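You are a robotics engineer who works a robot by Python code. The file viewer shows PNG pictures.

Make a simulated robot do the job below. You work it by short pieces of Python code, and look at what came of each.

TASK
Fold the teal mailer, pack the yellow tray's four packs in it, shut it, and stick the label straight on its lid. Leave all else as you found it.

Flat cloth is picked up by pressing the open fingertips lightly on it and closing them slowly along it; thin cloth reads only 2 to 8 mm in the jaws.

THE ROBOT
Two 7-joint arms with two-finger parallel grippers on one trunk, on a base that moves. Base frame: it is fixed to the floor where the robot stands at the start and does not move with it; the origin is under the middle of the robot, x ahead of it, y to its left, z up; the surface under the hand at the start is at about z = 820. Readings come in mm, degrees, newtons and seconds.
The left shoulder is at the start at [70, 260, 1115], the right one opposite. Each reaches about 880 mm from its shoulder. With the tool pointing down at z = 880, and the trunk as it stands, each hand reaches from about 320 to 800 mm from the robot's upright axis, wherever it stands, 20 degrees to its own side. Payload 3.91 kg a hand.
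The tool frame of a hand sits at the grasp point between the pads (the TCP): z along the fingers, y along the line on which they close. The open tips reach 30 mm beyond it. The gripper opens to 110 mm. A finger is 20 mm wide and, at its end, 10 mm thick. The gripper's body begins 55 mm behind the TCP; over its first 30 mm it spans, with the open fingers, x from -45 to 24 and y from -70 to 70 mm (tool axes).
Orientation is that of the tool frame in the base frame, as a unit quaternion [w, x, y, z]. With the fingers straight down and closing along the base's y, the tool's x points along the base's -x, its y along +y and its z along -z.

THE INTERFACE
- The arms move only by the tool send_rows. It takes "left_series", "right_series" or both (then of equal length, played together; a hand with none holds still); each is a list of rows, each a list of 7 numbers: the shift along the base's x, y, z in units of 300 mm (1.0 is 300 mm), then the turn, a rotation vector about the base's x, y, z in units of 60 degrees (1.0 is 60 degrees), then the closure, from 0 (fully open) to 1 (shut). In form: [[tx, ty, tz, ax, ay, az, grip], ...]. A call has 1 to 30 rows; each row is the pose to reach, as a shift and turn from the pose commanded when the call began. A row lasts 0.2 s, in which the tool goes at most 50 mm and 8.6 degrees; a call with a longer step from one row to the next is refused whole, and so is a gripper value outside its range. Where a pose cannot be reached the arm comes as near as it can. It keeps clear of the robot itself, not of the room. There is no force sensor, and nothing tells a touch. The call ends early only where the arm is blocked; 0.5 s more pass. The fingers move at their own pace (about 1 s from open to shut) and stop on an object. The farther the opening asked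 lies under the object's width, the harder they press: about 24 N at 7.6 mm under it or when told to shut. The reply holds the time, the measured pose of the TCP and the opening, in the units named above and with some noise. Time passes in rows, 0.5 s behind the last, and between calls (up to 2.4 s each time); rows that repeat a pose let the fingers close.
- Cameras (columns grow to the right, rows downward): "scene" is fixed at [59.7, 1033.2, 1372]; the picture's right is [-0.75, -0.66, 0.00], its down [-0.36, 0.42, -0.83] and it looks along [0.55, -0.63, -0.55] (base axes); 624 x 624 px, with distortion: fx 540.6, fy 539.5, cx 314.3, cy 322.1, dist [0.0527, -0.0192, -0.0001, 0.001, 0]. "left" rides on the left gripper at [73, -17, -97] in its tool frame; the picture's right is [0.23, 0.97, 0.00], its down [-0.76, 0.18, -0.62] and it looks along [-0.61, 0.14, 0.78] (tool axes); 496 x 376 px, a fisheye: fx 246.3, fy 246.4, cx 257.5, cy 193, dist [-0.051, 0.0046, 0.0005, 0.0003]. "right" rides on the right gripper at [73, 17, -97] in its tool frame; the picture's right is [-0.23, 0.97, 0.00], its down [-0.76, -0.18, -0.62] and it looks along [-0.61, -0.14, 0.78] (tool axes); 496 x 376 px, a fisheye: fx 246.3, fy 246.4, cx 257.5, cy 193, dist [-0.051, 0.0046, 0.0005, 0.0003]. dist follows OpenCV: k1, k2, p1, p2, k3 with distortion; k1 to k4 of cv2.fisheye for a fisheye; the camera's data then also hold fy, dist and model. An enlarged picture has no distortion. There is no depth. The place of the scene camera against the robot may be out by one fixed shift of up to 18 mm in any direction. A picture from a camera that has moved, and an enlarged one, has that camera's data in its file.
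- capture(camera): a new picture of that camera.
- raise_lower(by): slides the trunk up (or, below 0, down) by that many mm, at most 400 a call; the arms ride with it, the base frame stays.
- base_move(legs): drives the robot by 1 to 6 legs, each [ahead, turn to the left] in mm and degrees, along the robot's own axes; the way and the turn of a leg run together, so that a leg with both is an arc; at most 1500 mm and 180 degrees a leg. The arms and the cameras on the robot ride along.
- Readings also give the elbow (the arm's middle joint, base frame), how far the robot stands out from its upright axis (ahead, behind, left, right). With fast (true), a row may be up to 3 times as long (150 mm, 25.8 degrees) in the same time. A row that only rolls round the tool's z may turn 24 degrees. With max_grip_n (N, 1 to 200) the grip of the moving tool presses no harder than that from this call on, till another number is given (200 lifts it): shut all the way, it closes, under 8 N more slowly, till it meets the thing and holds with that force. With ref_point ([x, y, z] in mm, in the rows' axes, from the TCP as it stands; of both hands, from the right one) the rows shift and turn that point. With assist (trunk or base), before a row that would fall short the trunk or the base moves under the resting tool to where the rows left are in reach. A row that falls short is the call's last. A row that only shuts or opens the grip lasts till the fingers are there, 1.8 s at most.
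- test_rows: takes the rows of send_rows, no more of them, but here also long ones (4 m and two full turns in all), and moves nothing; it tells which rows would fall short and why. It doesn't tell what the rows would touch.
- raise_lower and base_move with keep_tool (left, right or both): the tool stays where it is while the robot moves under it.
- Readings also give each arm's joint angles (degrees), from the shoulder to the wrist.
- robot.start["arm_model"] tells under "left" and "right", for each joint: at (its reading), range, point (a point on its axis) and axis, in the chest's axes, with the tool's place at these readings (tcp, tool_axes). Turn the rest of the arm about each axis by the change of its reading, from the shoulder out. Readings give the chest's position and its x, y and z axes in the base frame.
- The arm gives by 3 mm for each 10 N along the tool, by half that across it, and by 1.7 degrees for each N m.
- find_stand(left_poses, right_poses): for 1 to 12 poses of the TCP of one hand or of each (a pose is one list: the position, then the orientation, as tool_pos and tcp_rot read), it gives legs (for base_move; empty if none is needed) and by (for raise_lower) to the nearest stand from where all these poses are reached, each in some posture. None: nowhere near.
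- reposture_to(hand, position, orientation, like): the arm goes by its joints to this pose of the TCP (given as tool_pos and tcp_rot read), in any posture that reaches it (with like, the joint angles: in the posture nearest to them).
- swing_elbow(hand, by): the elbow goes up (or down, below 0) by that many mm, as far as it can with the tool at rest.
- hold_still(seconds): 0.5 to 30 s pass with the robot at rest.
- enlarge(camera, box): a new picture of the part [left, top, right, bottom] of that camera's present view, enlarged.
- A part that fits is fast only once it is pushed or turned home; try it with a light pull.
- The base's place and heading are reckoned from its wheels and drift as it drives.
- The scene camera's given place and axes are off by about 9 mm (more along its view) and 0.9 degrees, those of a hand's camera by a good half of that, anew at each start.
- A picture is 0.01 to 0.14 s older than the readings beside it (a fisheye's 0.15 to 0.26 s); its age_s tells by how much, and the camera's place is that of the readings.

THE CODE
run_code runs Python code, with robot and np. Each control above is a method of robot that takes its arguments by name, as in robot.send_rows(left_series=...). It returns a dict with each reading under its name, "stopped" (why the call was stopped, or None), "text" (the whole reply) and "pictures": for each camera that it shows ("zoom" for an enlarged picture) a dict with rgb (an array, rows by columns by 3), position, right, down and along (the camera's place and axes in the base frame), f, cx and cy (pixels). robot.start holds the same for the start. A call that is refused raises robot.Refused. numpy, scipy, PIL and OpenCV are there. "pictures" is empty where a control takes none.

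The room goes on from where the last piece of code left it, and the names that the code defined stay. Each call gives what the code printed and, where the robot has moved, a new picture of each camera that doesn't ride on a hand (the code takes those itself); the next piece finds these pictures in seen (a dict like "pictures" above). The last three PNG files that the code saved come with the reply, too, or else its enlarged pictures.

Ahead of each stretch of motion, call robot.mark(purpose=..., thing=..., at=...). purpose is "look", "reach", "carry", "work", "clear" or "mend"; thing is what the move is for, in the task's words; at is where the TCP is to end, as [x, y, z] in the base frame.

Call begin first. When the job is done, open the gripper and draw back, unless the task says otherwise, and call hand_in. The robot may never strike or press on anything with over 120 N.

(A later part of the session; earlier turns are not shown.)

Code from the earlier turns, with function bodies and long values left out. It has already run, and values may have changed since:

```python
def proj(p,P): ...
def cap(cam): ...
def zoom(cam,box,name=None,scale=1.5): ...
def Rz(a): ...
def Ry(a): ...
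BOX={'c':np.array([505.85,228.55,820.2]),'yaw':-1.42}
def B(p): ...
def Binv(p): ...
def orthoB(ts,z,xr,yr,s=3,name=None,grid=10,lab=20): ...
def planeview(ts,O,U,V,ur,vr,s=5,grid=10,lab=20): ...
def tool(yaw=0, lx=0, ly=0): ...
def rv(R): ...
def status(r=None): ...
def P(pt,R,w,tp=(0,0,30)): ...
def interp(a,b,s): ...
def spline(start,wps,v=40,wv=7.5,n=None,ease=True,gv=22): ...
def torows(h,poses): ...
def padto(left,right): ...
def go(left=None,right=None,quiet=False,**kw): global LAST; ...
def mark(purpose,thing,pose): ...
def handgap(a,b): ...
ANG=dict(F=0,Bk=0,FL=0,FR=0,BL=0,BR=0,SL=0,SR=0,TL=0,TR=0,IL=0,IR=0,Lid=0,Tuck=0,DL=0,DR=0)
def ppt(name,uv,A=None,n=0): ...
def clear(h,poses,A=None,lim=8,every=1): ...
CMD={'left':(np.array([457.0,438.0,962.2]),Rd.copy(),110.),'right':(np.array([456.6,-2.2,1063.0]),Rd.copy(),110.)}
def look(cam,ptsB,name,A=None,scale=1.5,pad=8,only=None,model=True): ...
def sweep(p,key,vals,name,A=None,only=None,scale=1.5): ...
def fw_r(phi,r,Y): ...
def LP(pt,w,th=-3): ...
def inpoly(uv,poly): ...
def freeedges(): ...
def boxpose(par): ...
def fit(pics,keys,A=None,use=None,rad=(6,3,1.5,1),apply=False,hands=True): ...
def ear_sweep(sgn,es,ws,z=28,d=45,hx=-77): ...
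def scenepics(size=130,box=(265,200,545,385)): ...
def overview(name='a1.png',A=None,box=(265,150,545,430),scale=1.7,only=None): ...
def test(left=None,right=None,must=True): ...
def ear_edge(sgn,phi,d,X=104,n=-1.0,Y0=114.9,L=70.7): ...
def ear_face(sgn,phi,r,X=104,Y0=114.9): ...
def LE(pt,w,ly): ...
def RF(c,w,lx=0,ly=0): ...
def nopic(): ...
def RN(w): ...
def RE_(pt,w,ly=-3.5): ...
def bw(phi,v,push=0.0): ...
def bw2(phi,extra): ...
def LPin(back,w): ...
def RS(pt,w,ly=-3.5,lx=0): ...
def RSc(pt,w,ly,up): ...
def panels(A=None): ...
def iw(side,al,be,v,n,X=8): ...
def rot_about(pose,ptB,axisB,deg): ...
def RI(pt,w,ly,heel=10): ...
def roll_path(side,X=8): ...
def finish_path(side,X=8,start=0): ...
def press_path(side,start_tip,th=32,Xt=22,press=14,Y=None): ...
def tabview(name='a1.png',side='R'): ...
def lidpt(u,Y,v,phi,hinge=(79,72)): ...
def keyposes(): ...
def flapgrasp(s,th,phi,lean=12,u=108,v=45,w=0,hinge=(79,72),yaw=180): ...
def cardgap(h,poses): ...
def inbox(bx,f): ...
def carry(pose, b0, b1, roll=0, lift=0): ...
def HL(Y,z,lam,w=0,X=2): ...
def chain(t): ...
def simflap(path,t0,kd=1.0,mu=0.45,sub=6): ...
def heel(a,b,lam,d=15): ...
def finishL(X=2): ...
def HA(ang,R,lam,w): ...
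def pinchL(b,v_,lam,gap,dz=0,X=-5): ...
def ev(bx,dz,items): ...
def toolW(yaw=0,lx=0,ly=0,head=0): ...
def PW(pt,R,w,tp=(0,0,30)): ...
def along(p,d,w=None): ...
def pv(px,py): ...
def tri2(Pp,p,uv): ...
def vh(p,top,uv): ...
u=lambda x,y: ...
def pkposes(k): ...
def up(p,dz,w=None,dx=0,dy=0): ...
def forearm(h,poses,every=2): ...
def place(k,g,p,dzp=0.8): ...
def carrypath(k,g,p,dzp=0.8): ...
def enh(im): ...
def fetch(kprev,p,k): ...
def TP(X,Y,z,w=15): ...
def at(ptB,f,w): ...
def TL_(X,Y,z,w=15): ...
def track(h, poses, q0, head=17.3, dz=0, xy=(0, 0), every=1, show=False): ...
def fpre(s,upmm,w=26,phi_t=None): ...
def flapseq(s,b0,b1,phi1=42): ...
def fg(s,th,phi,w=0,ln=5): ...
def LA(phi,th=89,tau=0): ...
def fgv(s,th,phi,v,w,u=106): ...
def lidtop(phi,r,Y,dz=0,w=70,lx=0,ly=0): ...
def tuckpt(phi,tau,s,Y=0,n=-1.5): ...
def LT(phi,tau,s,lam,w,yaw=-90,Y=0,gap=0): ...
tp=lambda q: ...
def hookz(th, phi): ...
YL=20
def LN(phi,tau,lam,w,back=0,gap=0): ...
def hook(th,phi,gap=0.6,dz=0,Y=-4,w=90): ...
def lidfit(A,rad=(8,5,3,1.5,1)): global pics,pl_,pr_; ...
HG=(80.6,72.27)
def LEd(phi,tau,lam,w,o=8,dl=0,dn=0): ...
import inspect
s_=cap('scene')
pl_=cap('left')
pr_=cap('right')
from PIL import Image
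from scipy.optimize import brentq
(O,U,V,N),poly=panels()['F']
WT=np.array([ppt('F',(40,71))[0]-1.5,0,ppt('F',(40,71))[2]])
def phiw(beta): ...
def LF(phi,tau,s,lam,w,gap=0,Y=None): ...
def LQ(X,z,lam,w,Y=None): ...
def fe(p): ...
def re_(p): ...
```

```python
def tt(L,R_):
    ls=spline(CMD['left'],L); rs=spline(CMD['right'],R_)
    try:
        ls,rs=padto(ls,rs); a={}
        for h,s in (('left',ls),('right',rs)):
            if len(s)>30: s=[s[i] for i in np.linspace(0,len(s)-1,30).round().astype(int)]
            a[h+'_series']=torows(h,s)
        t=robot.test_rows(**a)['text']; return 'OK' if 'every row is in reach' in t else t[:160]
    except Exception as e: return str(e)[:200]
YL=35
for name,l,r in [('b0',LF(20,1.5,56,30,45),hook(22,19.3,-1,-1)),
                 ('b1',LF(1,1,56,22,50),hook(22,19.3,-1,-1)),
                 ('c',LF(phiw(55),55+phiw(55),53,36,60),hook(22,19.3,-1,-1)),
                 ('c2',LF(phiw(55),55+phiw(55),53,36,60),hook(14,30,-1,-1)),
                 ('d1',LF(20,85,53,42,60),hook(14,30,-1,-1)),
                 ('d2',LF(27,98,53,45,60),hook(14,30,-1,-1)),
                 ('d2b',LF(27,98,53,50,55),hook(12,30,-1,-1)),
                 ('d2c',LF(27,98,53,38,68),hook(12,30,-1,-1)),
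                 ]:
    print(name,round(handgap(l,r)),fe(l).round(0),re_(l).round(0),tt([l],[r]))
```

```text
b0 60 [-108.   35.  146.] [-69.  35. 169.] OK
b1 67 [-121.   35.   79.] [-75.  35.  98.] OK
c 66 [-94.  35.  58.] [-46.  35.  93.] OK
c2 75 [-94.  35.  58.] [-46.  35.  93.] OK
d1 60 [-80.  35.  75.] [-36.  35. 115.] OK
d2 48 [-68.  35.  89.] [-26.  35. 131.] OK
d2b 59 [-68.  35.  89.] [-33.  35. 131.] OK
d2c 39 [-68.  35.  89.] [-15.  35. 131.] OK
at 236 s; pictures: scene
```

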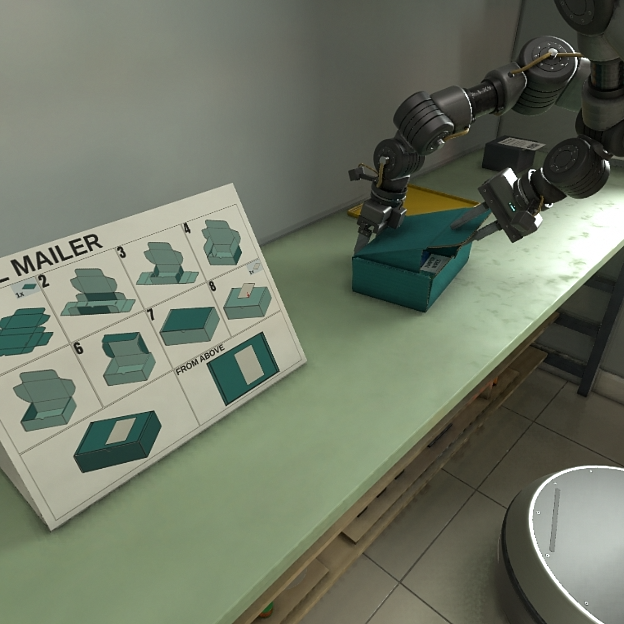

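```python
pn=panels({**ANG,**LA(0,88.5,0)}) if 'A' in str(inspect.signature(panels)) else None
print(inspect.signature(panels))
(O,U,V,N),poly=pn['DL']; print(np.array([O+U*a+V*b for a,b in poly]).round(0).tolist())
(O,U,V,N),poly=pn['Tuck']; print(np.array(poly).round(0).tolist())
YL=32
Rlow=hook(22,19,-1,-1)
rs=spline(CMD['right'],[Rlow],v=12,wv=3)
print(len(rs))
la=spline(CMD['left'],[LQ(-111,124,45,36,Y=23),LQ(-131,146,38,44,Y=27),LQ(-125,166,32,48,Y=30),LF(25,1.5,58,29,50),LF(19,1.5,58,27,52),LF(10,1.5,58,24,56),LF(2,1.5,58,22,60)],v=16,wv=5)
print(len(la))
for ph in (18.5,20,23): clear('left',la[:8],LA(ph,88.5,1.5),lim=6)
for p in la: print(fe(p).round(0),re_(p).round(0))
```

```text
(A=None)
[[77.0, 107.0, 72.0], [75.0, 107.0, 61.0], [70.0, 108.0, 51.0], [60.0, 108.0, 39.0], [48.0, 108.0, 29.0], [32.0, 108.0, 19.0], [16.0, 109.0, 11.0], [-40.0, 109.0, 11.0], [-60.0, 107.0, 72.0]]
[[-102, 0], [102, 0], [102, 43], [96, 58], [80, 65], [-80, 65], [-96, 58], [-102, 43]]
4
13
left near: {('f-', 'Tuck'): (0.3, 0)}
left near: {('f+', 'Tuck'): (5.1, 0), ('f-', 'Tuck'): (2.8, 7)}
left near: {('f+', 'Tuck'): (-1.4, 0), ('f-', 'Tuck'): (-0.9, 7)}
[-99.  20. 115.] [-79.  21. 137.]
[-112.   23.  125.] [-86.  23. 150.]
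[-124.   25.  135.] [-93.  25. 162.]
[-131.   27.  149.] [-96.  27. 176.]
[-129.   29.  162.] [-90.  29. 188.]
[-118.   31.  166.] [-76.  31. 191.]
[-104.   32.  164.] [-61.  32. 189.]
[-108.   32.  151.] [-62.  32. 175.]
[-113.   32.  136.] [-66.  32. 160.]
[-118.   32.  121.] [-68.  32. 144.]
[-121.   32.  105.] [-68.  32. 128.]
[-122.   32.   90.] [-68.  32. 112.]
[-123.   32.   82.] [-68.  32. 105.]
at 236 s; pictures: none, as the robot has not moved
```

```python
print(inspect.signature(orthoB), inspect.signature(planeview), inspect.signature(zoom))
pl_=cap('left')
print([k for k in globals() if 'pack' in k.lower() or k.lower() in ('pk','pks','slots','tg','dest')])
z=robot.enlarge(camera='left',box=[180,0,330,190])['pictures']['zoom']
Image.fromarray(z['rgb']).save('a1.png')
import cv2
def orth(p,z0,xr=(-90,90),yr=(-125,125),s=4):
    X,Y=np.meshgrid(np.arange(xr[1],xr[0],-1/s),np.arange(yr[1],yr[0],-1/s),indexing='ij')
    pts=B(np.stack([X,Y,np.full_like(X,z0)],-1).reshape(-1,3)); uv=proj(p,pts).reshape(X.shape+(2,)).astype(np.float32)
    im=cv2.remap(p['rgb'],uv[...,0],uv[...,1],cv2.INTER_CUBIC).copy()
    f=lambda x,y:(int((yr[1]-y)*s),int((xr[1]-x)*s))
    cv2.rectangle(im,f(73,107),f(-65,-107),(255,255,0),1)
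    return im
Image.fromarray(orth(pl_,18)).save('a2.png')
```

```text
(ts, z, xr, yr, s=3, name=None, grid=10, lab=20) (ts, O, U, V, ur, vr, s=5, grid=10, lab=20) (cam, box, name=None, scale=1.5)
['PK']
at 236 s; pictures: a1.png, a2.png
```

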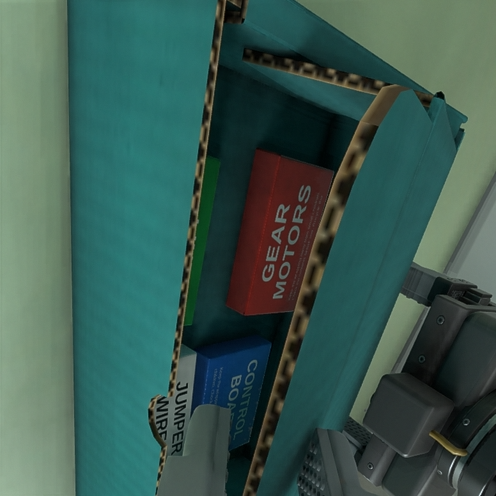

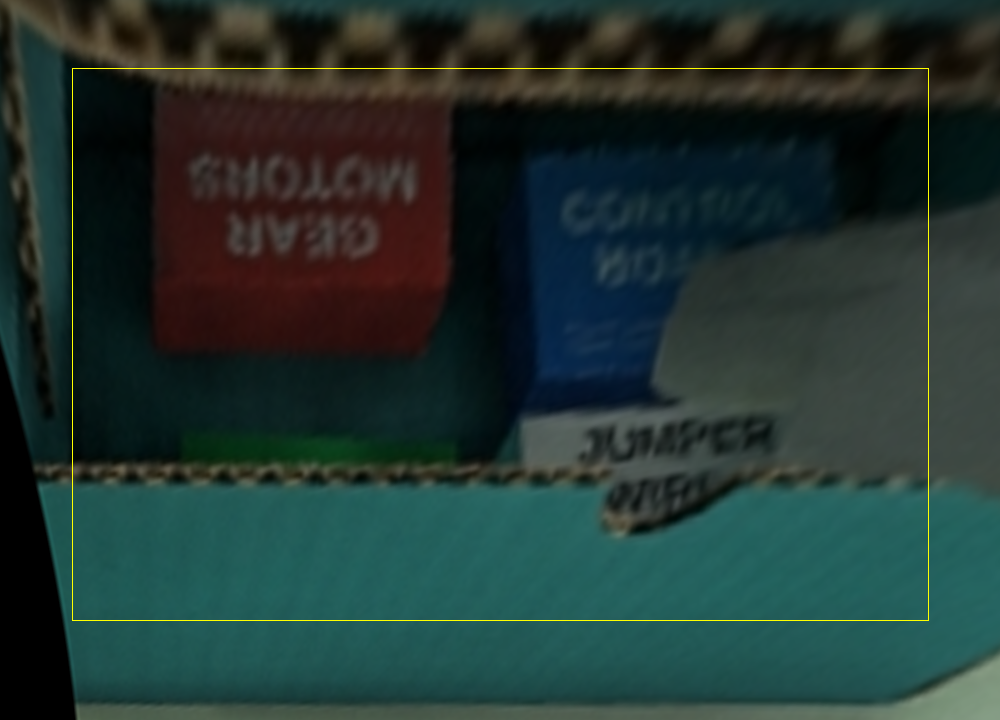

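```python
def LW(beta,s,lam,w,gap=0): f=phiw(beta); return LF(f,beta+f,s,lam,w,gap)
c0=CMD['left']
pre=[c0,c0,(c0[0],c0[1],27.5)] if isinstance(c0,tuple) else [c0,c0,[c0[0],c0[1],27.5]]
la=spline(pre[-1],[LQ(-111,123,45,36,Y=23),LQ(-132,146,38,44,Y=27),LQ(-126,167,32,48,Y=30),LF(25.5,1.5,58,29,50),LF(19,1.5,58,27,52),LF(10,1.5,58,24,56),LF(3,1.5,58,22,60)],v=15,wv=5)
lb=[LW(b,s,lam,w) for b,s,lam,w in ((2,58,22,61),(8,58,22,62),(14,57.7,22,64),(20,57.3,22,66),(25,57,23,68),(29,56.8,24,70))]
ls=pre+la+lb
rs=spline(CMD['right'],[Rlow],v=12,wv=3)
print(len(ls),[fe(p).round(0).tolist() for p in lb], min(handgap(l,Rlow) for l in ls))
test(ls,rs)
mark('work','mailer tuck flap',ls[-1])
go(ls,rs)
lidfit(LA(phiw(26),88.5,26+phiw(26)))
```

```text
23 [[-123.0, 32.0, 76.0], [-123.0, 32.0, 71.0], [-122.0, 32.0, 66.0], [-120.0, 32.0, 62.0], [-117.0, 32.0, 58.0], [-115.0, 32.0, 56.0]] 42.798317258702035
TEST: every row is in reach
left tipB [-88.8  32.   72.8] meas-cmd [-4.8  0.   2.3] [-0.1  1.2 -0.1] w 70.5 q [ 124    1 -122  120  -55   -6  107]
right tipB [116.9  -4.4  19. ] meas-cmd [ 2.7 -0.4 -0.4] [ 0.1  0.2 -0.2] w 89.8 q [ 103   -9 -123   58  -61    8  -11]
t 240.8 stopped None chest [-0.6, 0.3, 1114.7]
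fit {'x': 2.4, 'y': -2.09, 'yaw': -0.22, 'F': 86.47, 'Bk': 87.12, 'Lid': 90.61, 'Tuck': 23.96} n 94 med 0.22 {'DL': (2, 0.7), 'F': (5, 0.4), 'SL': (48, 0.2), 'Tuck': (38, 0.2), 'base': (1, 0.4)}
phi 2.2662840203103656 hinge [78.6  0.  72.4] tuck tip [-127.7    0.    54.2]
pad edge [-58.8  33.8  86.4] s,n -10.9 -4.5
pad edge [-123.8   33.6   59.1] s,n 59.5 -3.1
at 241 s; pictures: scene, a3.png, a1.png
```

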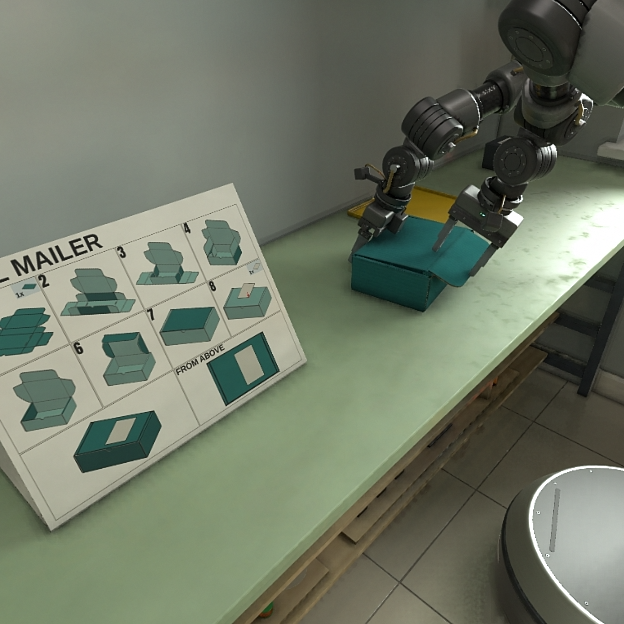

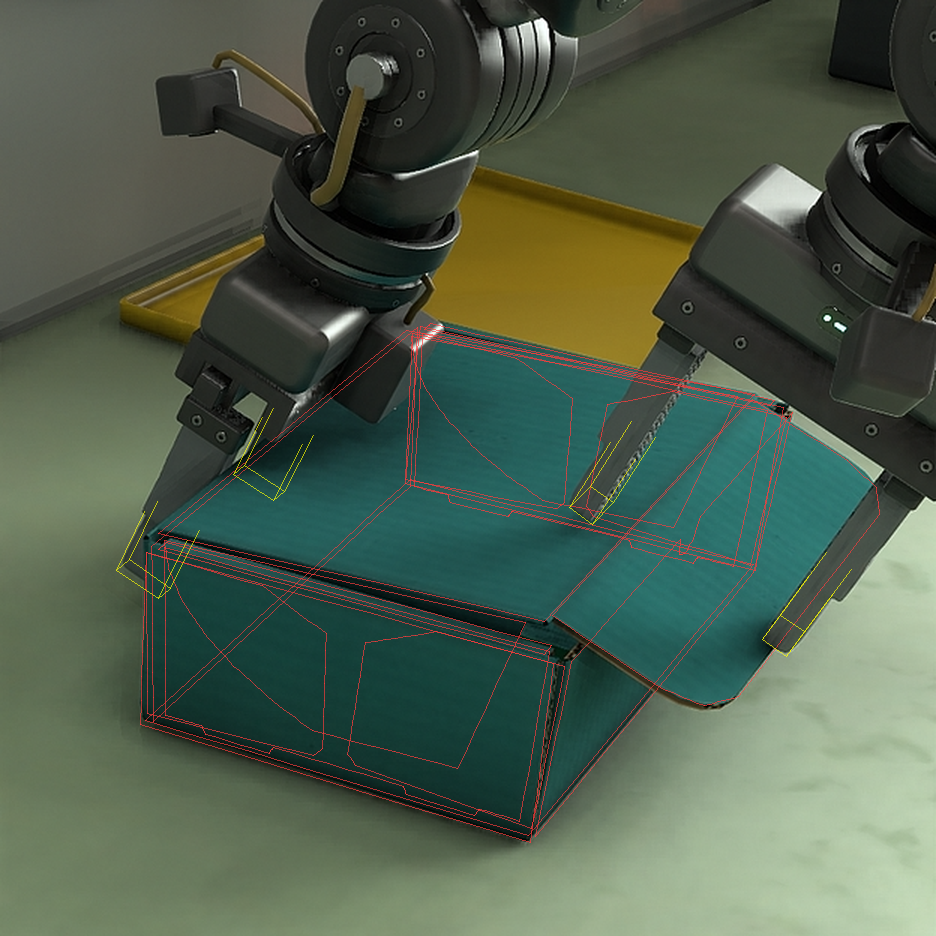

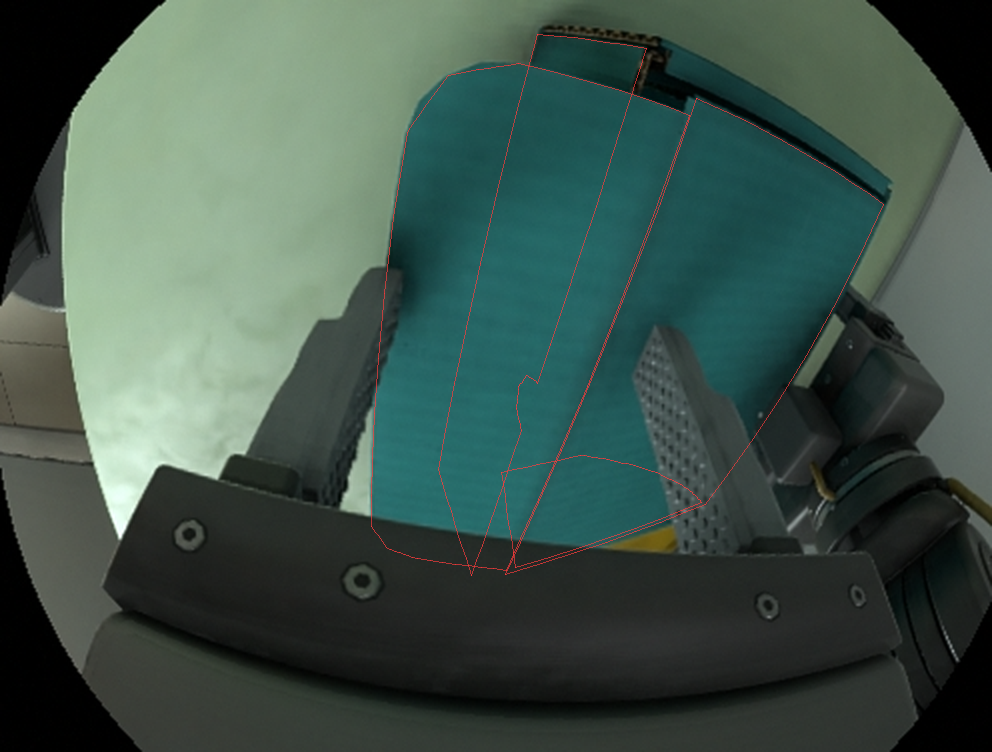

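```python
HG=tuple(ppt('Bk',(0,71))[[0,2]]); WT=np.array([ppt('F',(40,71))[0]-1.5,0,ppt('F',(40,71))[2]]); YL=33.7
print(HG,WT,fe(CMD['left']).round(1),fe(LW(22,56,22,70,-3.5)).round(1),phiw(22))
lb=[LW(b,s,lam,w,-3.5) for b,s,lam,w in ((26,56,24.5,71),(31,56,26,73),(36,56,27.5,75),(41,56,29,77),(45,56,31,79),(48.5,56,32.5,81),(51,56,34,82),(52.5,56,34.5,83))]
for p,b in zip(lb,(26,31,36,41,45,48.5,51,52.5)): 
    r=re_(p); print(fe(p).round(1),r.round(1),round(phiw(b),1),'gap to lid',round(r[2]-(HG[1]+(HG[0]-r[0])*np.tan(np.radians(phiw(b)))+1.5),1),round(handgap(p,CMD['right'])))
test(lb)
mark('work','mailer tuck flap',lb[-1])
go(lb)
lidfit(LA(phiw(52),88.5,52+phiw(52)))
```

```text
(np.float64(78.56645697394411), np.float64(72.4103686681504)) [-80.87   0.    72.37] [-118.    33.6   56.5] [-118.4   33.7   56.6] 2.7763040289087324
[-116.7   33.7   54.4] [-52.   33.7  83.8] 3.3 gap to lid 2.5 62
[-114.1   33.7   51.8] [-48.5  33.7  83.8] 3.9 gap to lid 1.2 62
[-111.1   33.7   49.8] [-44.5  33.7  84.4] 4.7 gap to lid 0.4 62
[-107.7   33.7   48.4] [-40.3  33.7  85.7] 5.6 gap to lid 0.2 61
[-104.7   33.7   47.8] [-37.   33.7  88.5] 6.5 gap to lid 1.5 57
[-101.8   33.7   47.9] [-33.5  33.7  91.4] 7.4 gap to lid 3.0 53
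[-99.6  33.7  48.4] [-31.7  33.7  94.3] 8.2 gap to lid 4.5 50
[-98.3  33.7  48.9] [-29.8  33.7  95.9] 8.7 gap to lid 5.4 48
TEST: every row is in reach
left tipB [-66.8  33.8  73.3] meas-cmd [-2.5  0.1  1.1] [-0.2  0.6  0.1] w 86.4 q [ 123   -1 -124  122  -57  -20  112]
right tipB [114.7  -3.5  21.6] meas-cmd [ 2.9 -1.8  2.1] [-0.1  0.2 -0.5] w 89.7 q [ 103   -9 -124   58  -61    8  -11]
t 243.1 stopped None chest [-0.4, 0.4, 1114.8]
fit {'x': 2.89, 'y': 0.36, 'yaw': -0.32, 'F': 90.12, 'Bk': 87.2, 'Lid': 88.99, 'Tuck': 47.03} n 96 med 0.14 {'DL': (2, 0.3), 'F': (6, 0.2), 'SL': (44, 0.1), 'SR': (6, 0.2), 'Tuck': (38, 0.1)}
phi 3.8075639281728115 hinge [78.5  0.  72.4] tuck tip [-114.6    0.    37.6]
pad edge [-34.   33.4  97.4] s,n -34.6 11.6
pad edge [-105.8   32.6   49.2] s,n 50.6 -2.4
at 243 s; pictures: scene, a3.png, a1.png
```

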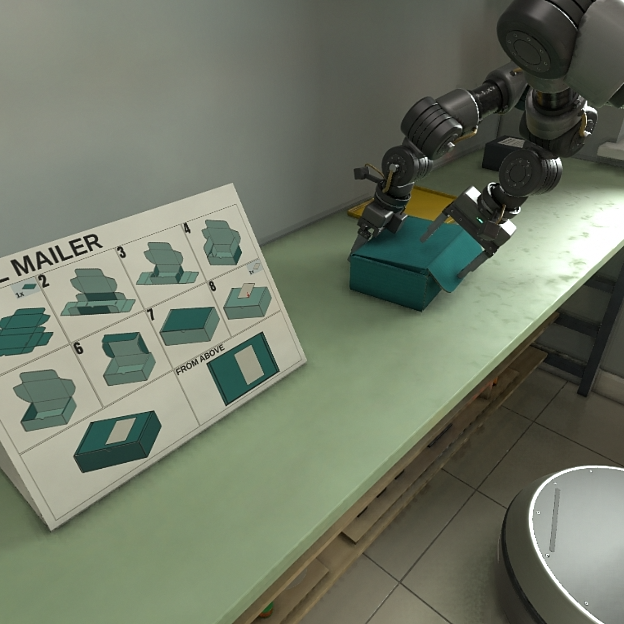

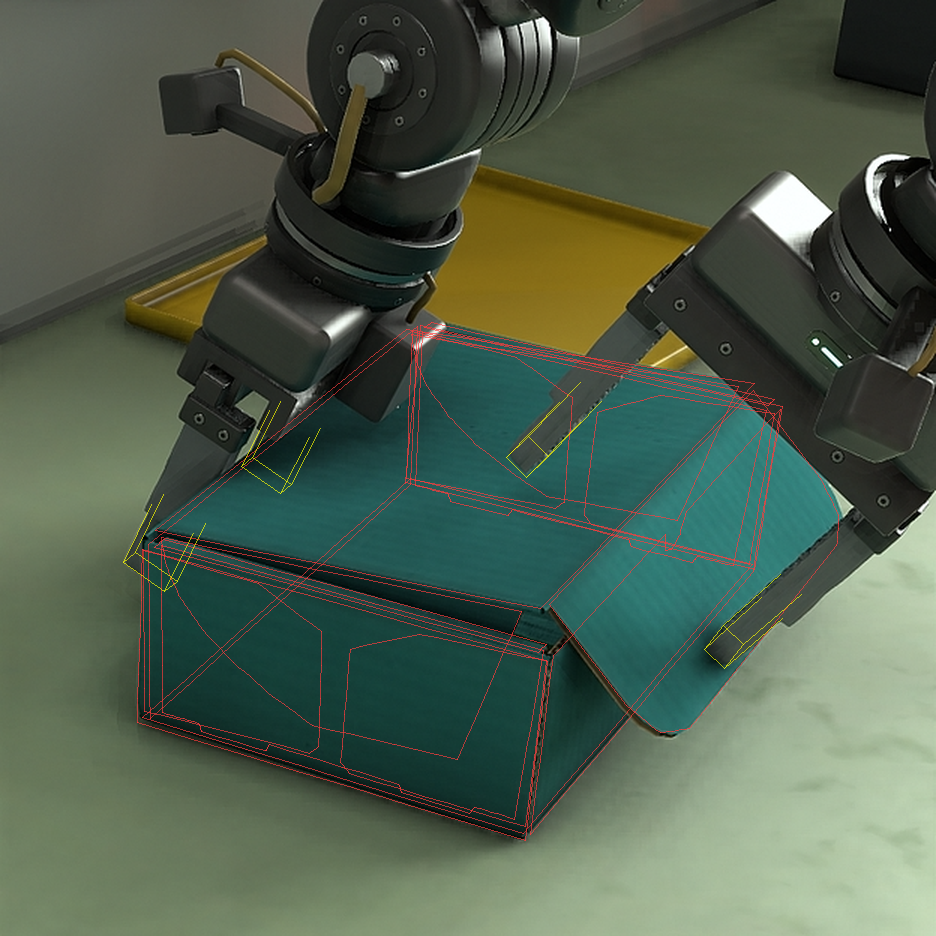

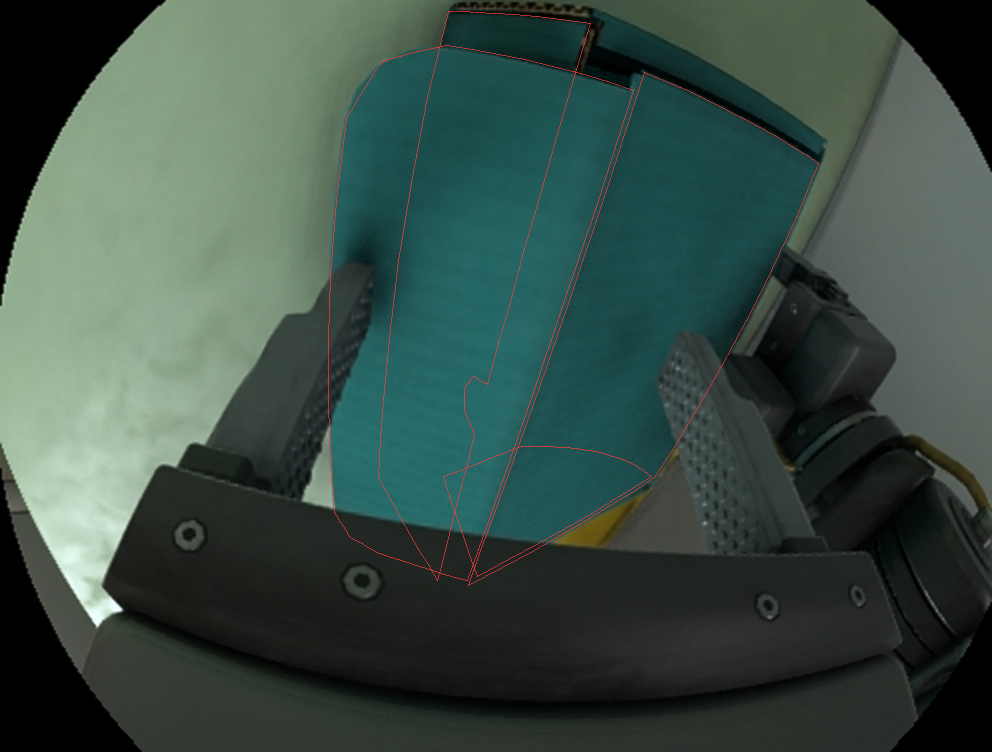

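```python
status()
lidfit({**LA(3.8,88.5,47),'F':90})
HG=tuple(ppt('Bk',(0,71))[[0,2]]); WT=np.array([ppt('F',(40,71))[0]-1.5,0,ppt('F',(40,71))[2]]); YL=32.6
print(HG,WT,'cmd',fe(CMD['left']).round(1),re_(CMD['left']).round(1), 'Rcmd',Binv(CMD['right'][0]).round(1),Binv(hook(22,19,-1,-1)[0]).round(1))
for b in (43,50,55,60,64,67,69): print(b,round(phiw(b),1),fe(LW(b,49,35,83,-3.5)).round(1))
```

```text
left tipB [-69.9  33.   73.3] meas-cmd [-2.5  0.1  1.1] [-0.2  0.6  0.1] w 86.4 q [ 123   -1 -124  122  -57  -20  112]
right tipB [111.8  -3.2  21.6] meas-cmd [ 2.9 -1.8  2.1] [-0.1  0.2 -0.5] w 89.7 q [ 103   -9 -124   58  -61    8  -11]
t 243.1 stopped None chest [-0.4, 0.4, 1114.8]
fit {'x': -0.02, 'y': 0.01, 'yaw': -0.01, 'F': 90.16, 'Bk': 87.15, 'Lid': 89.05, 'Tuck': 46.89} n 96 med 0.14 {'DL': (3, 0.3), 'F': (6, 0.2), 'SL': (44, 0.1), 'SR': (6, 0.2), 'Tuck': (37, 0.1)}
phi 3.8006545272682644 hinge [78.5  0.  72.4] tuck tip [-114.6    0.    37.7]
pad edge [-34.   33.4  97.4] s,n -34.6 11.4
pad edge [-105.7   32.6   49.2] s,n 50.7 -2.4
(np.float64(78.53267377603261), np.float64(72.41205973593019)) [-76.31   0.    72.5 ] cmd [-101.3   32.7   48.9] [-32.9  33.1  95.9] Rcmd [97.8 -1.3 47.3] [101.   -4.   47.5]
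43 4.2 [-101.5   32.6   48.3]
50 5.4 [-96.8  32.6  47.3]
55 6.6 [-93.   32.6  47.8]
60 8.3 [-88.7  32.6  50. ]
64 10.5 [-84.7  32.6  54.2]
67 13.7 [-80.6  32.6  61. ]
Traceback (most recent call last):
  File "code157", line 5, in <module>
    for b in (43,50,55,60,64,67,69): print(b,round(phiw(b),1),fe(LW(b,49,35,83,-3.5)).round(1))
                                                   ~~~~^^^
  File "code151", line 7, in phiw
    return brentq(lambda f:(WT-lidpt(146,0,0,f,HG))@n-1.5,-3,22)
ValueError: f(a) and f(b) must have different signs
at 243 s; pictures: a3.png, a1.png
```

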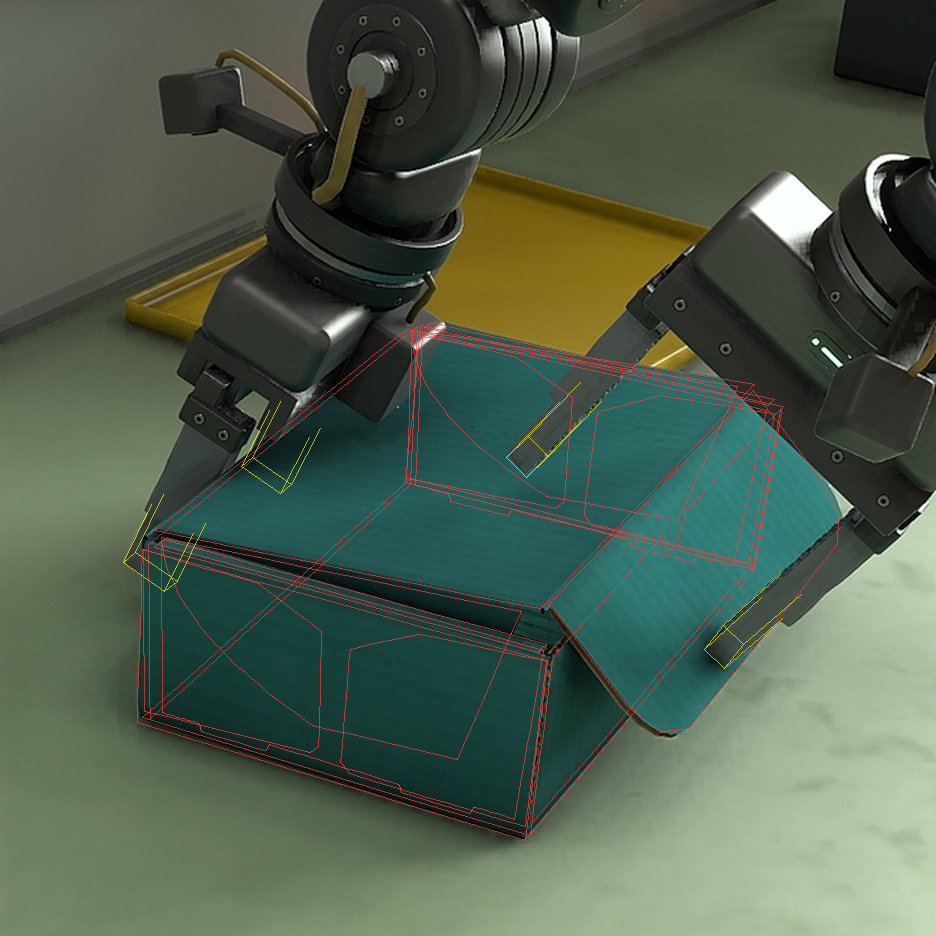

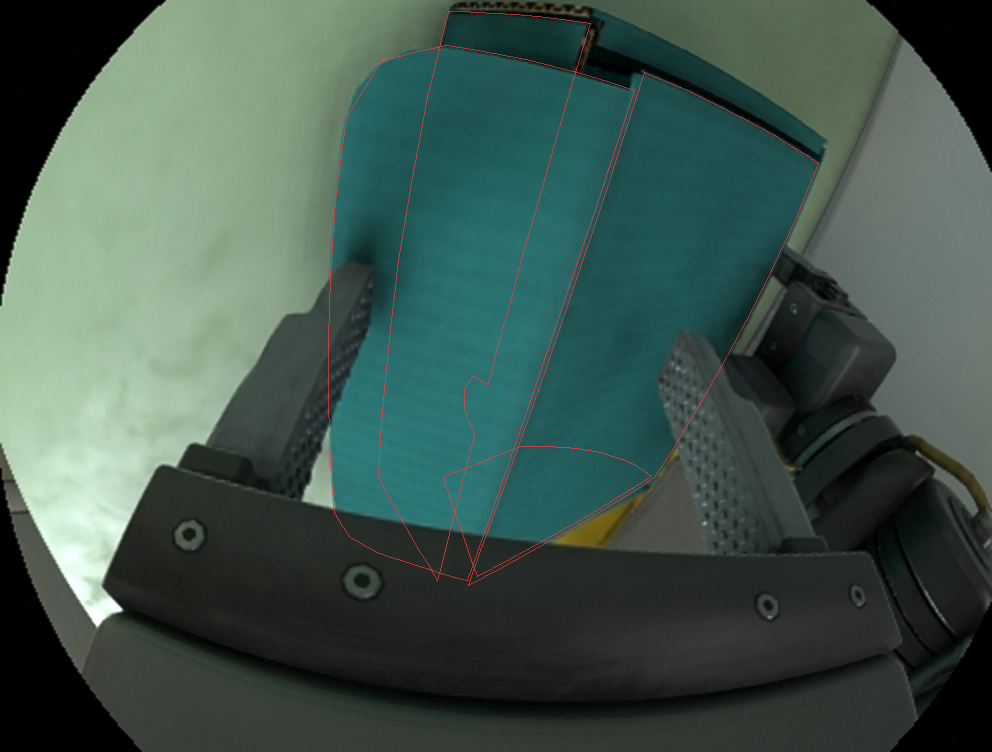

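```python
lb=[LW(b,s,lam,83,-3.5) for b,s,lam in ((47,49,35),(52,48.8,35.5),(57,48.5,36),(61,48.2,36.5),(64.5,48,37),(66.6,48,37.5))]+[LF(16,84.5,48,38,83,-3.2)]
lb.append(lb[-1])
Rup=hook(12,29,-3.6,-1,Y=-1.5)
rs=[interp(CMD['right'],Rup,s) for s in np.linspace(0,1,8)[1:]]+[Rup]
for p,r in zip(lb,rs): print(fe(p).round(1),re_(p).round(1),round(handgap(p,r)))
lb=lb[:-1]; rs=rs[:-1]
test(lb+[LF(21,92,48,39,83,-3),LF(27,99,48,41,83,-3)],rs)
mark('work','mailer tuck flap',lb[-1])
go(lb,rs)
lidfit({**LA(14,88.5,81),'F':89})
```

```text
[-98.9  32.6  47.5] [-30.9  32.6  95.1] 48
[-95.2  32.6  47.5] [-27.6  32.6  95.7] 46
[-91.1  32.6  48.9] [-23.9  32.6  97.6] 44
[-87.4  32.6  51.5] [-20.7  32.6 100.8] 41
[-83.7  32.6  55.9] [-17.4  32.6 105.8] 39
[-80.9  32.6  60.6] [-15.1  32.6 111.1] 37
[-77.8  32.6  67.4] [-12.4  32.6 118.5] 34
[-77.8  32.6  67.4] [-12.4  32.6 118.5] 34
TEST: every row is in reach
left tipB [-50.6  31.8  92.9] meas-cmd [-5.1 -0.7  0.2] [-0.1  1.  -0. ] w 84.3 q [ 124   -1 -124  120  -56  -21  110]
right tipB [102.2  -2.2  15.1] meas-cmd [ 2.3 -0.8  1.1] [ 0.1  0.2 -0.1] w 89.7 q [ 101  -14 -126   44  -64   24  -18]
t 245.1 stopped None chest [-0.3, 0.3, 1115.1]
fit {'x': 0.36, 'y': 1.41, 'yaw': -0.89, 'F': 92.13, 'Bk': 92.05, 'Lid': 76.33, 'Tuck': 75.69} n 73 med 0.06 {'DL': (1, 0.0), 'F': (7, 0.2), 'SL': (51, 0.1), 'SR': (7, 0.1), 'Tuck': (5, 0.0), 'base': (2, 1.4)}
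phi 11.615013281654399 hinge [72.5  0.  72.5] tuck tip [-99.    0.   43.4]
pad edge [-17.8  30.2 118.2] s,n -37.8 40.3
pad edge [-85.   29.1  67.5] s,n 37.3 2.0
at 245 s; pictures: scene, a3.png, a1.png
```

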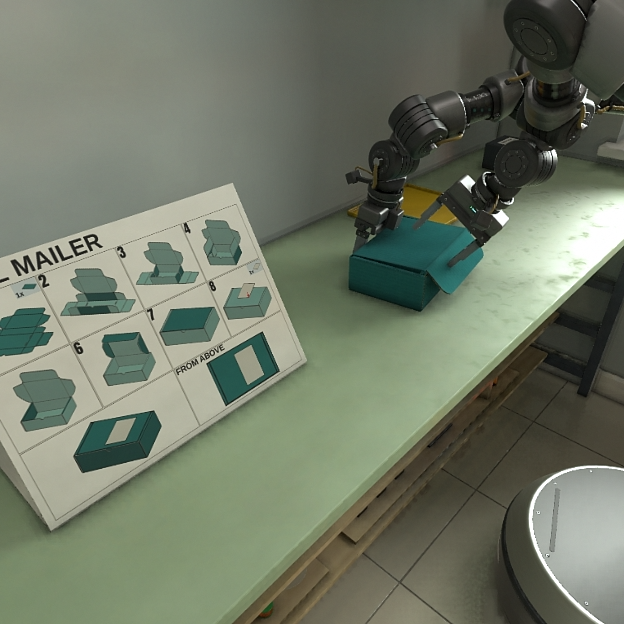

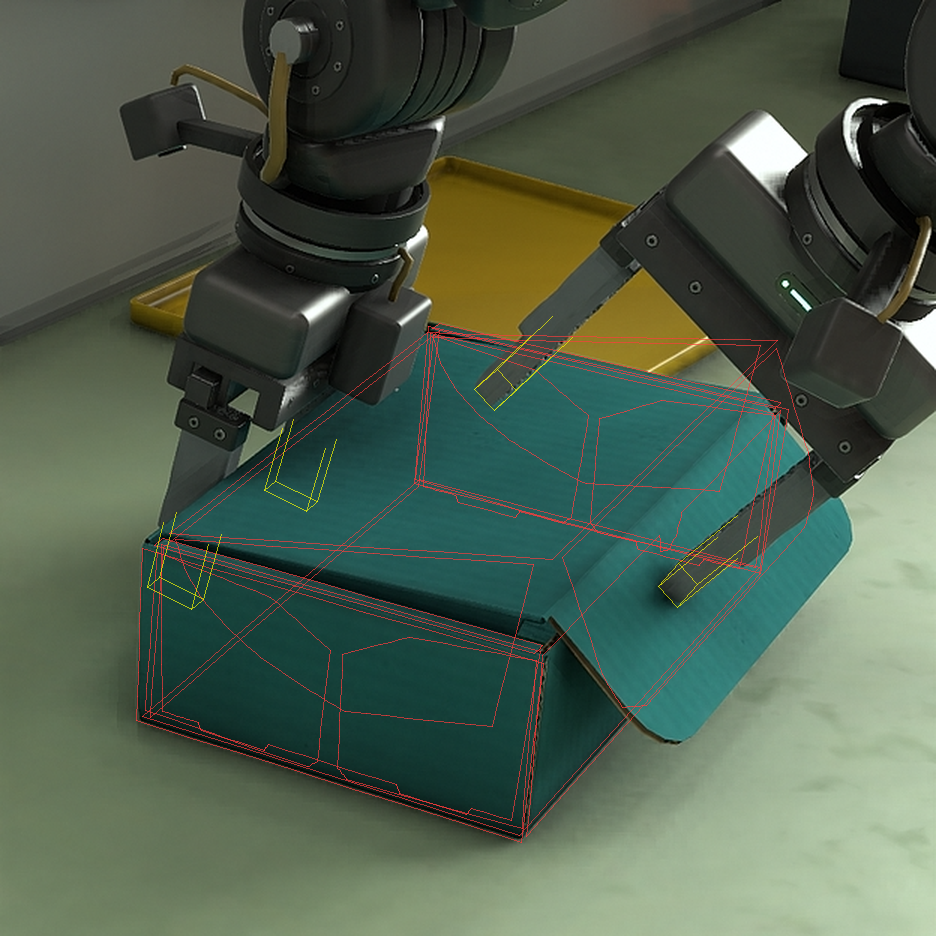

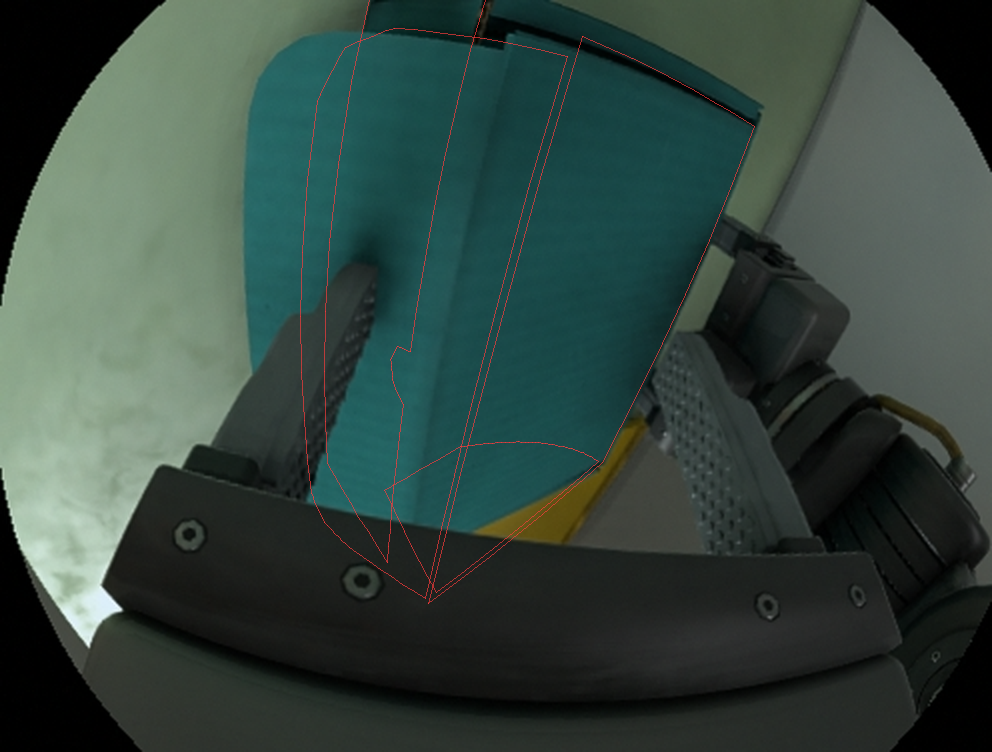

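```python
ANG['Bk']=90; ANG['F']=90.5
lidfit({**LA(2,88.5,45),'F':90.5},rad=(6,4,3,1.5,1))
print(ANG)
zoom('scene',[400,250,470,320],'a2.png',scale=1.5)
```

```text
fit {'x': 0.13, 'y': -0.24, 'yaw': 0.02, 'F': 92.09, 'Bk': 87.9, 'Lid': 89.16, 'Tuck': 44.09} n 152 med 0.09 {'BR': (1, 0.8), 'DL': (1, 0.3), 'F': (7, 0.2), 'SL': (52, 0.1), 'SR': (7, 0.2), 'Tuck': (83, 0.1), 'base': (1, 1.4)}
phi 2.940274663210772 hinge [77.6  0.  72.5] tuck tip [-117.2    0.    37.2]
pad edge [-17.9  30.4 118.2] s,n -63.1 4.3
pad edge [-85.2  29.3  67.5] s,n 21.0 -1.8
{'F': 92.08604799339376, 'Bk': 87.90380806488629, 'FL': 90, 'FR': 90, 'BL': 90, 'BR': 90, 'SL': 89.33494154303209, 'SR': 90.03851630176425, 'TL': 0, 'TR': 0, 'IL': 0, 'IR': 0, 'Lid': 89.15591727190294, 'Tuck': 44.09201191837504, 'DL': 88.5, 'DR': 88.5, 'bR': 180, 'bL': 180}
at 245 s; pictures: a3.png, a1.png, a2.png
```

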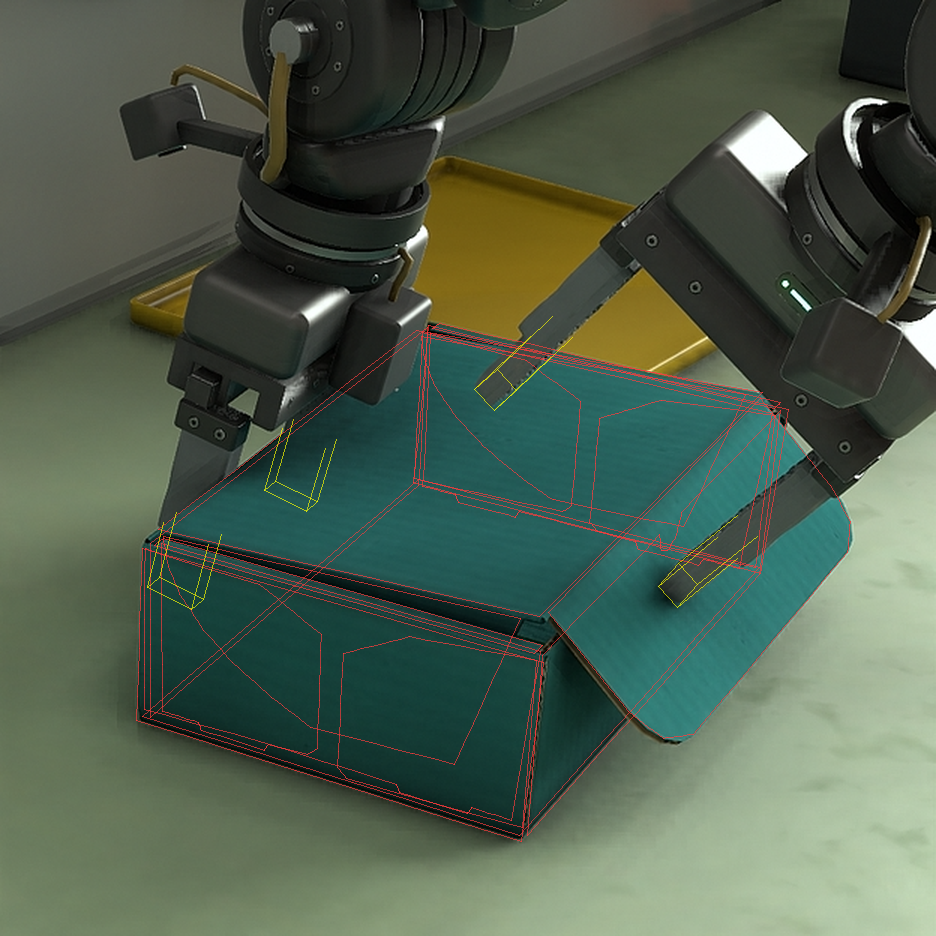

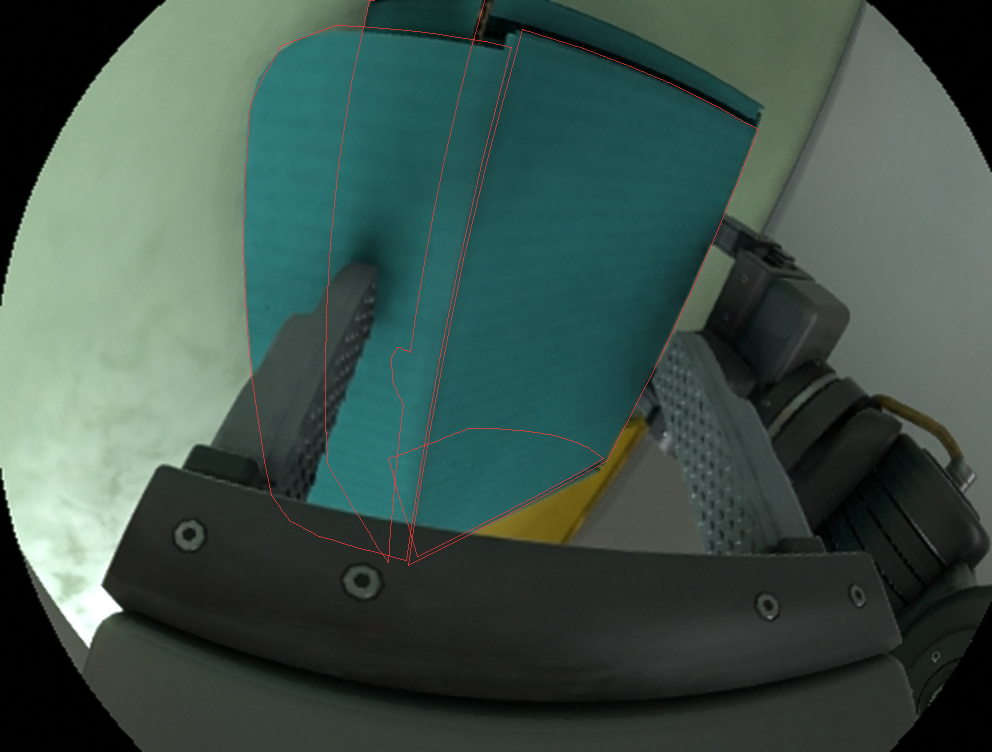

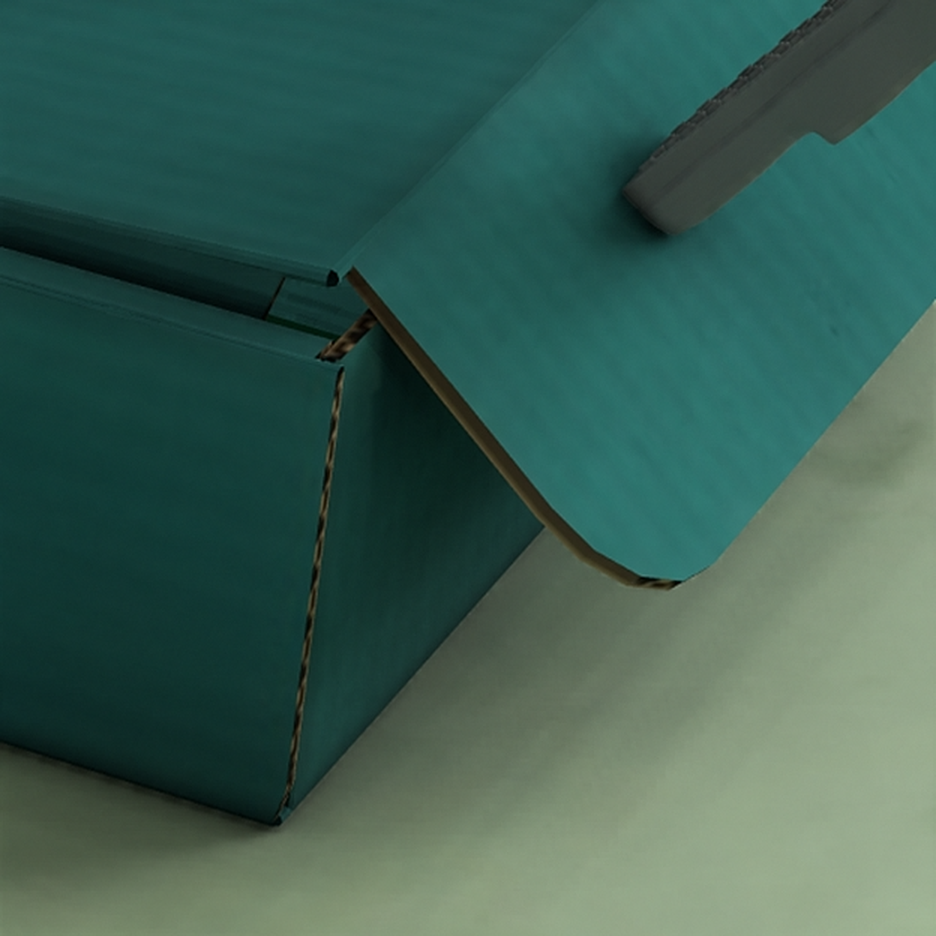

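```python
HG=tuple(ppt('Bk',(0,71))[[0,2]]); YL=29.5
print(HG, fe(CMD['left']).round(1), Binv(CMD['right'][0]).round(1), Binv(hook(12,29,0,-1,Y=-1.5)[0]).round(1))
Rc=CMD['right']
for ph,ta,lam,w in ((19,31,40,30),(25,50,46,27),(30,68,55,26),(33,80,62,25),(33,86,65,25),(36,86,62,25)):
    l=LN(ph,ta,lam,w); p,R_,_=l
    print(ph,ta,lam,'rho',90-(ph-ta)-lam,fe(l).round(0),re_(l).round(0),tt([LQ(-139,86,40,32),l],[Rc]))
for ph,ta,lam,w in ((31,98,60,28),(26,102,56,30),(20,100,54,32)):
    l=LT(ph,ta,34,lam,w,Y=YL); print(ph,ta,lam,fe(l).round(0),re_(l).round(0),tt([LQ(-139,86,40,32),l],[Rc]))
```

```text
(np.float64(77.59698758946192), np.float64(72.4524887192844)) [-78.8  30.2  67.4] [93.3 -1.2 43.4] [96.4 -1.5 44.2]
19 31 40 rho 62 [-116.   30.   95.] [-93.  30. 115.] OK
25 50 46 rho 69 [-108.   30.  100.] [-89.  30. 120.] OK
30 68 55 rho 73 [-95.  30. 101.] [-80.  29. 123.] OK
33 80 62 rho 75 [-85.  30. 102.] [-73.  30. 124.] left hand would fall short: row 6, 7 (row 6: the arm would meet the robot's body; short by 16.0 mm and 6.0 degrees; the last pose is in reach with the trunk mov
33 86 65 rho 78 [-81.  29.  98.] [-70.  29. 121.] left hand would fall short: row 5, 6, 7 (row 5: the arm would meet the robot's body; short by 8.0 mm and 5.0 degrees; the last pose is in reach with the trunk m
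36 86 62 rho 78 [-79.  30. 106.] [-67.  30. 129.] left hand would fall short: row 6, 7 (row 6: the arm would meet the robot's body; short by 17.0 mm and 6.0 degrees; the last pose is in reach with the trunk mov
31 98 60 [-78.  29.  89.] [-64.  30. 113.] left hand would fall short: row 6 (row 6: the arm would meet the robot's body; short by 6.0 mm and 2.0 degrees; the last pose is in reach with the trunk moved b
26 102 56 [-84.  29.  73.] [-67.  30.  98.] OK
20 100 54 [-90.  30.  58.] [-71.  29.  84.] OK
at 245 s; pictures: scene
```

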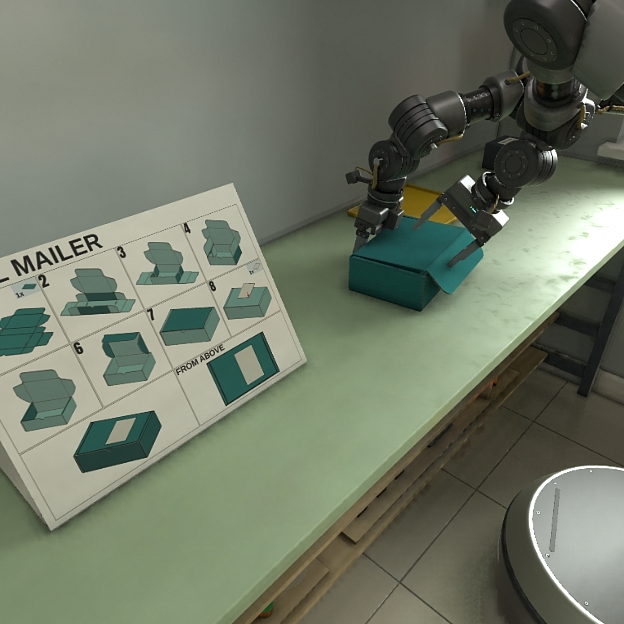

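```python
def tt(L,R_,n=400):
    ls=spline(CMD['left'],L); rs=spline(CMD['right'],R_)
    ls,rs=padto(ls,rs); a={}
    for h,s in (('left',ls),('right',rs)):
        if len(s)>30: s=[s[i] for i in np.linspace(0,len(s)-1,30).round().astype(int)]
        a[h+'_series']=torows(h,s)
    t=robot.test_rows(**a)['text']; return 'OK' if 'every row is in reach' in t else t[:n]
def side(p,psi):
    # lean the hand about its closing axis, keeping the leading finger corners where the tip edges were
    R2=p[1]@Ry(psi); tip=p[0]+p[1]@[0,0,30]; sg=-np.sign(psi)
    return (tip-R2@np.array([sg*8,0,30])+p[1]@np.array([sg*8,0,0]),R2,p[2])
l=LN(36,86,62,25); print(tt([LQ(-139,86,40,32),l],[Rc]))
for psi in (-20,-12,12,20):
    l2=side(l,psi); print(psi,'wrist dir B',(-l2[1][:,2]@Rz(BOX['yaw'])).round(2),tt([side(LQ(-139,86,40,32),psi),side(LN(30,68,55,26),psi),l2],[Rc],130))
```

```text
left hand would fall short: row 6, 7 (row 6: the arm would meet the robot's body; short by 17.0 mm and 6.0 degrees; the last pose is in reach with the trunk moved by -50.0 mm; with assist the robot looks for a place from which the rows are in reach)
-20 wrist dir B [-0.83  0.34  0.44] OK
-12 wrist dir B [-0.86  0.21  0.46] OK
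12 wrist dir B [-0.86 -0.21  0.46] left hand would fall short: row 5, 6, 7 (row 5: the arm would meet the robot's body; short by 17.0 mm and 7.0 degrees; the last po
20 wrist dir B [-0.83 -0.34  0.44] left hand would fall short: row 4, 5, 6, 7 (row 4: the arm would meet the robot's body; short by 5.0 mm and 6.0 degrees; the last
at 245 s; pictures: scene
```

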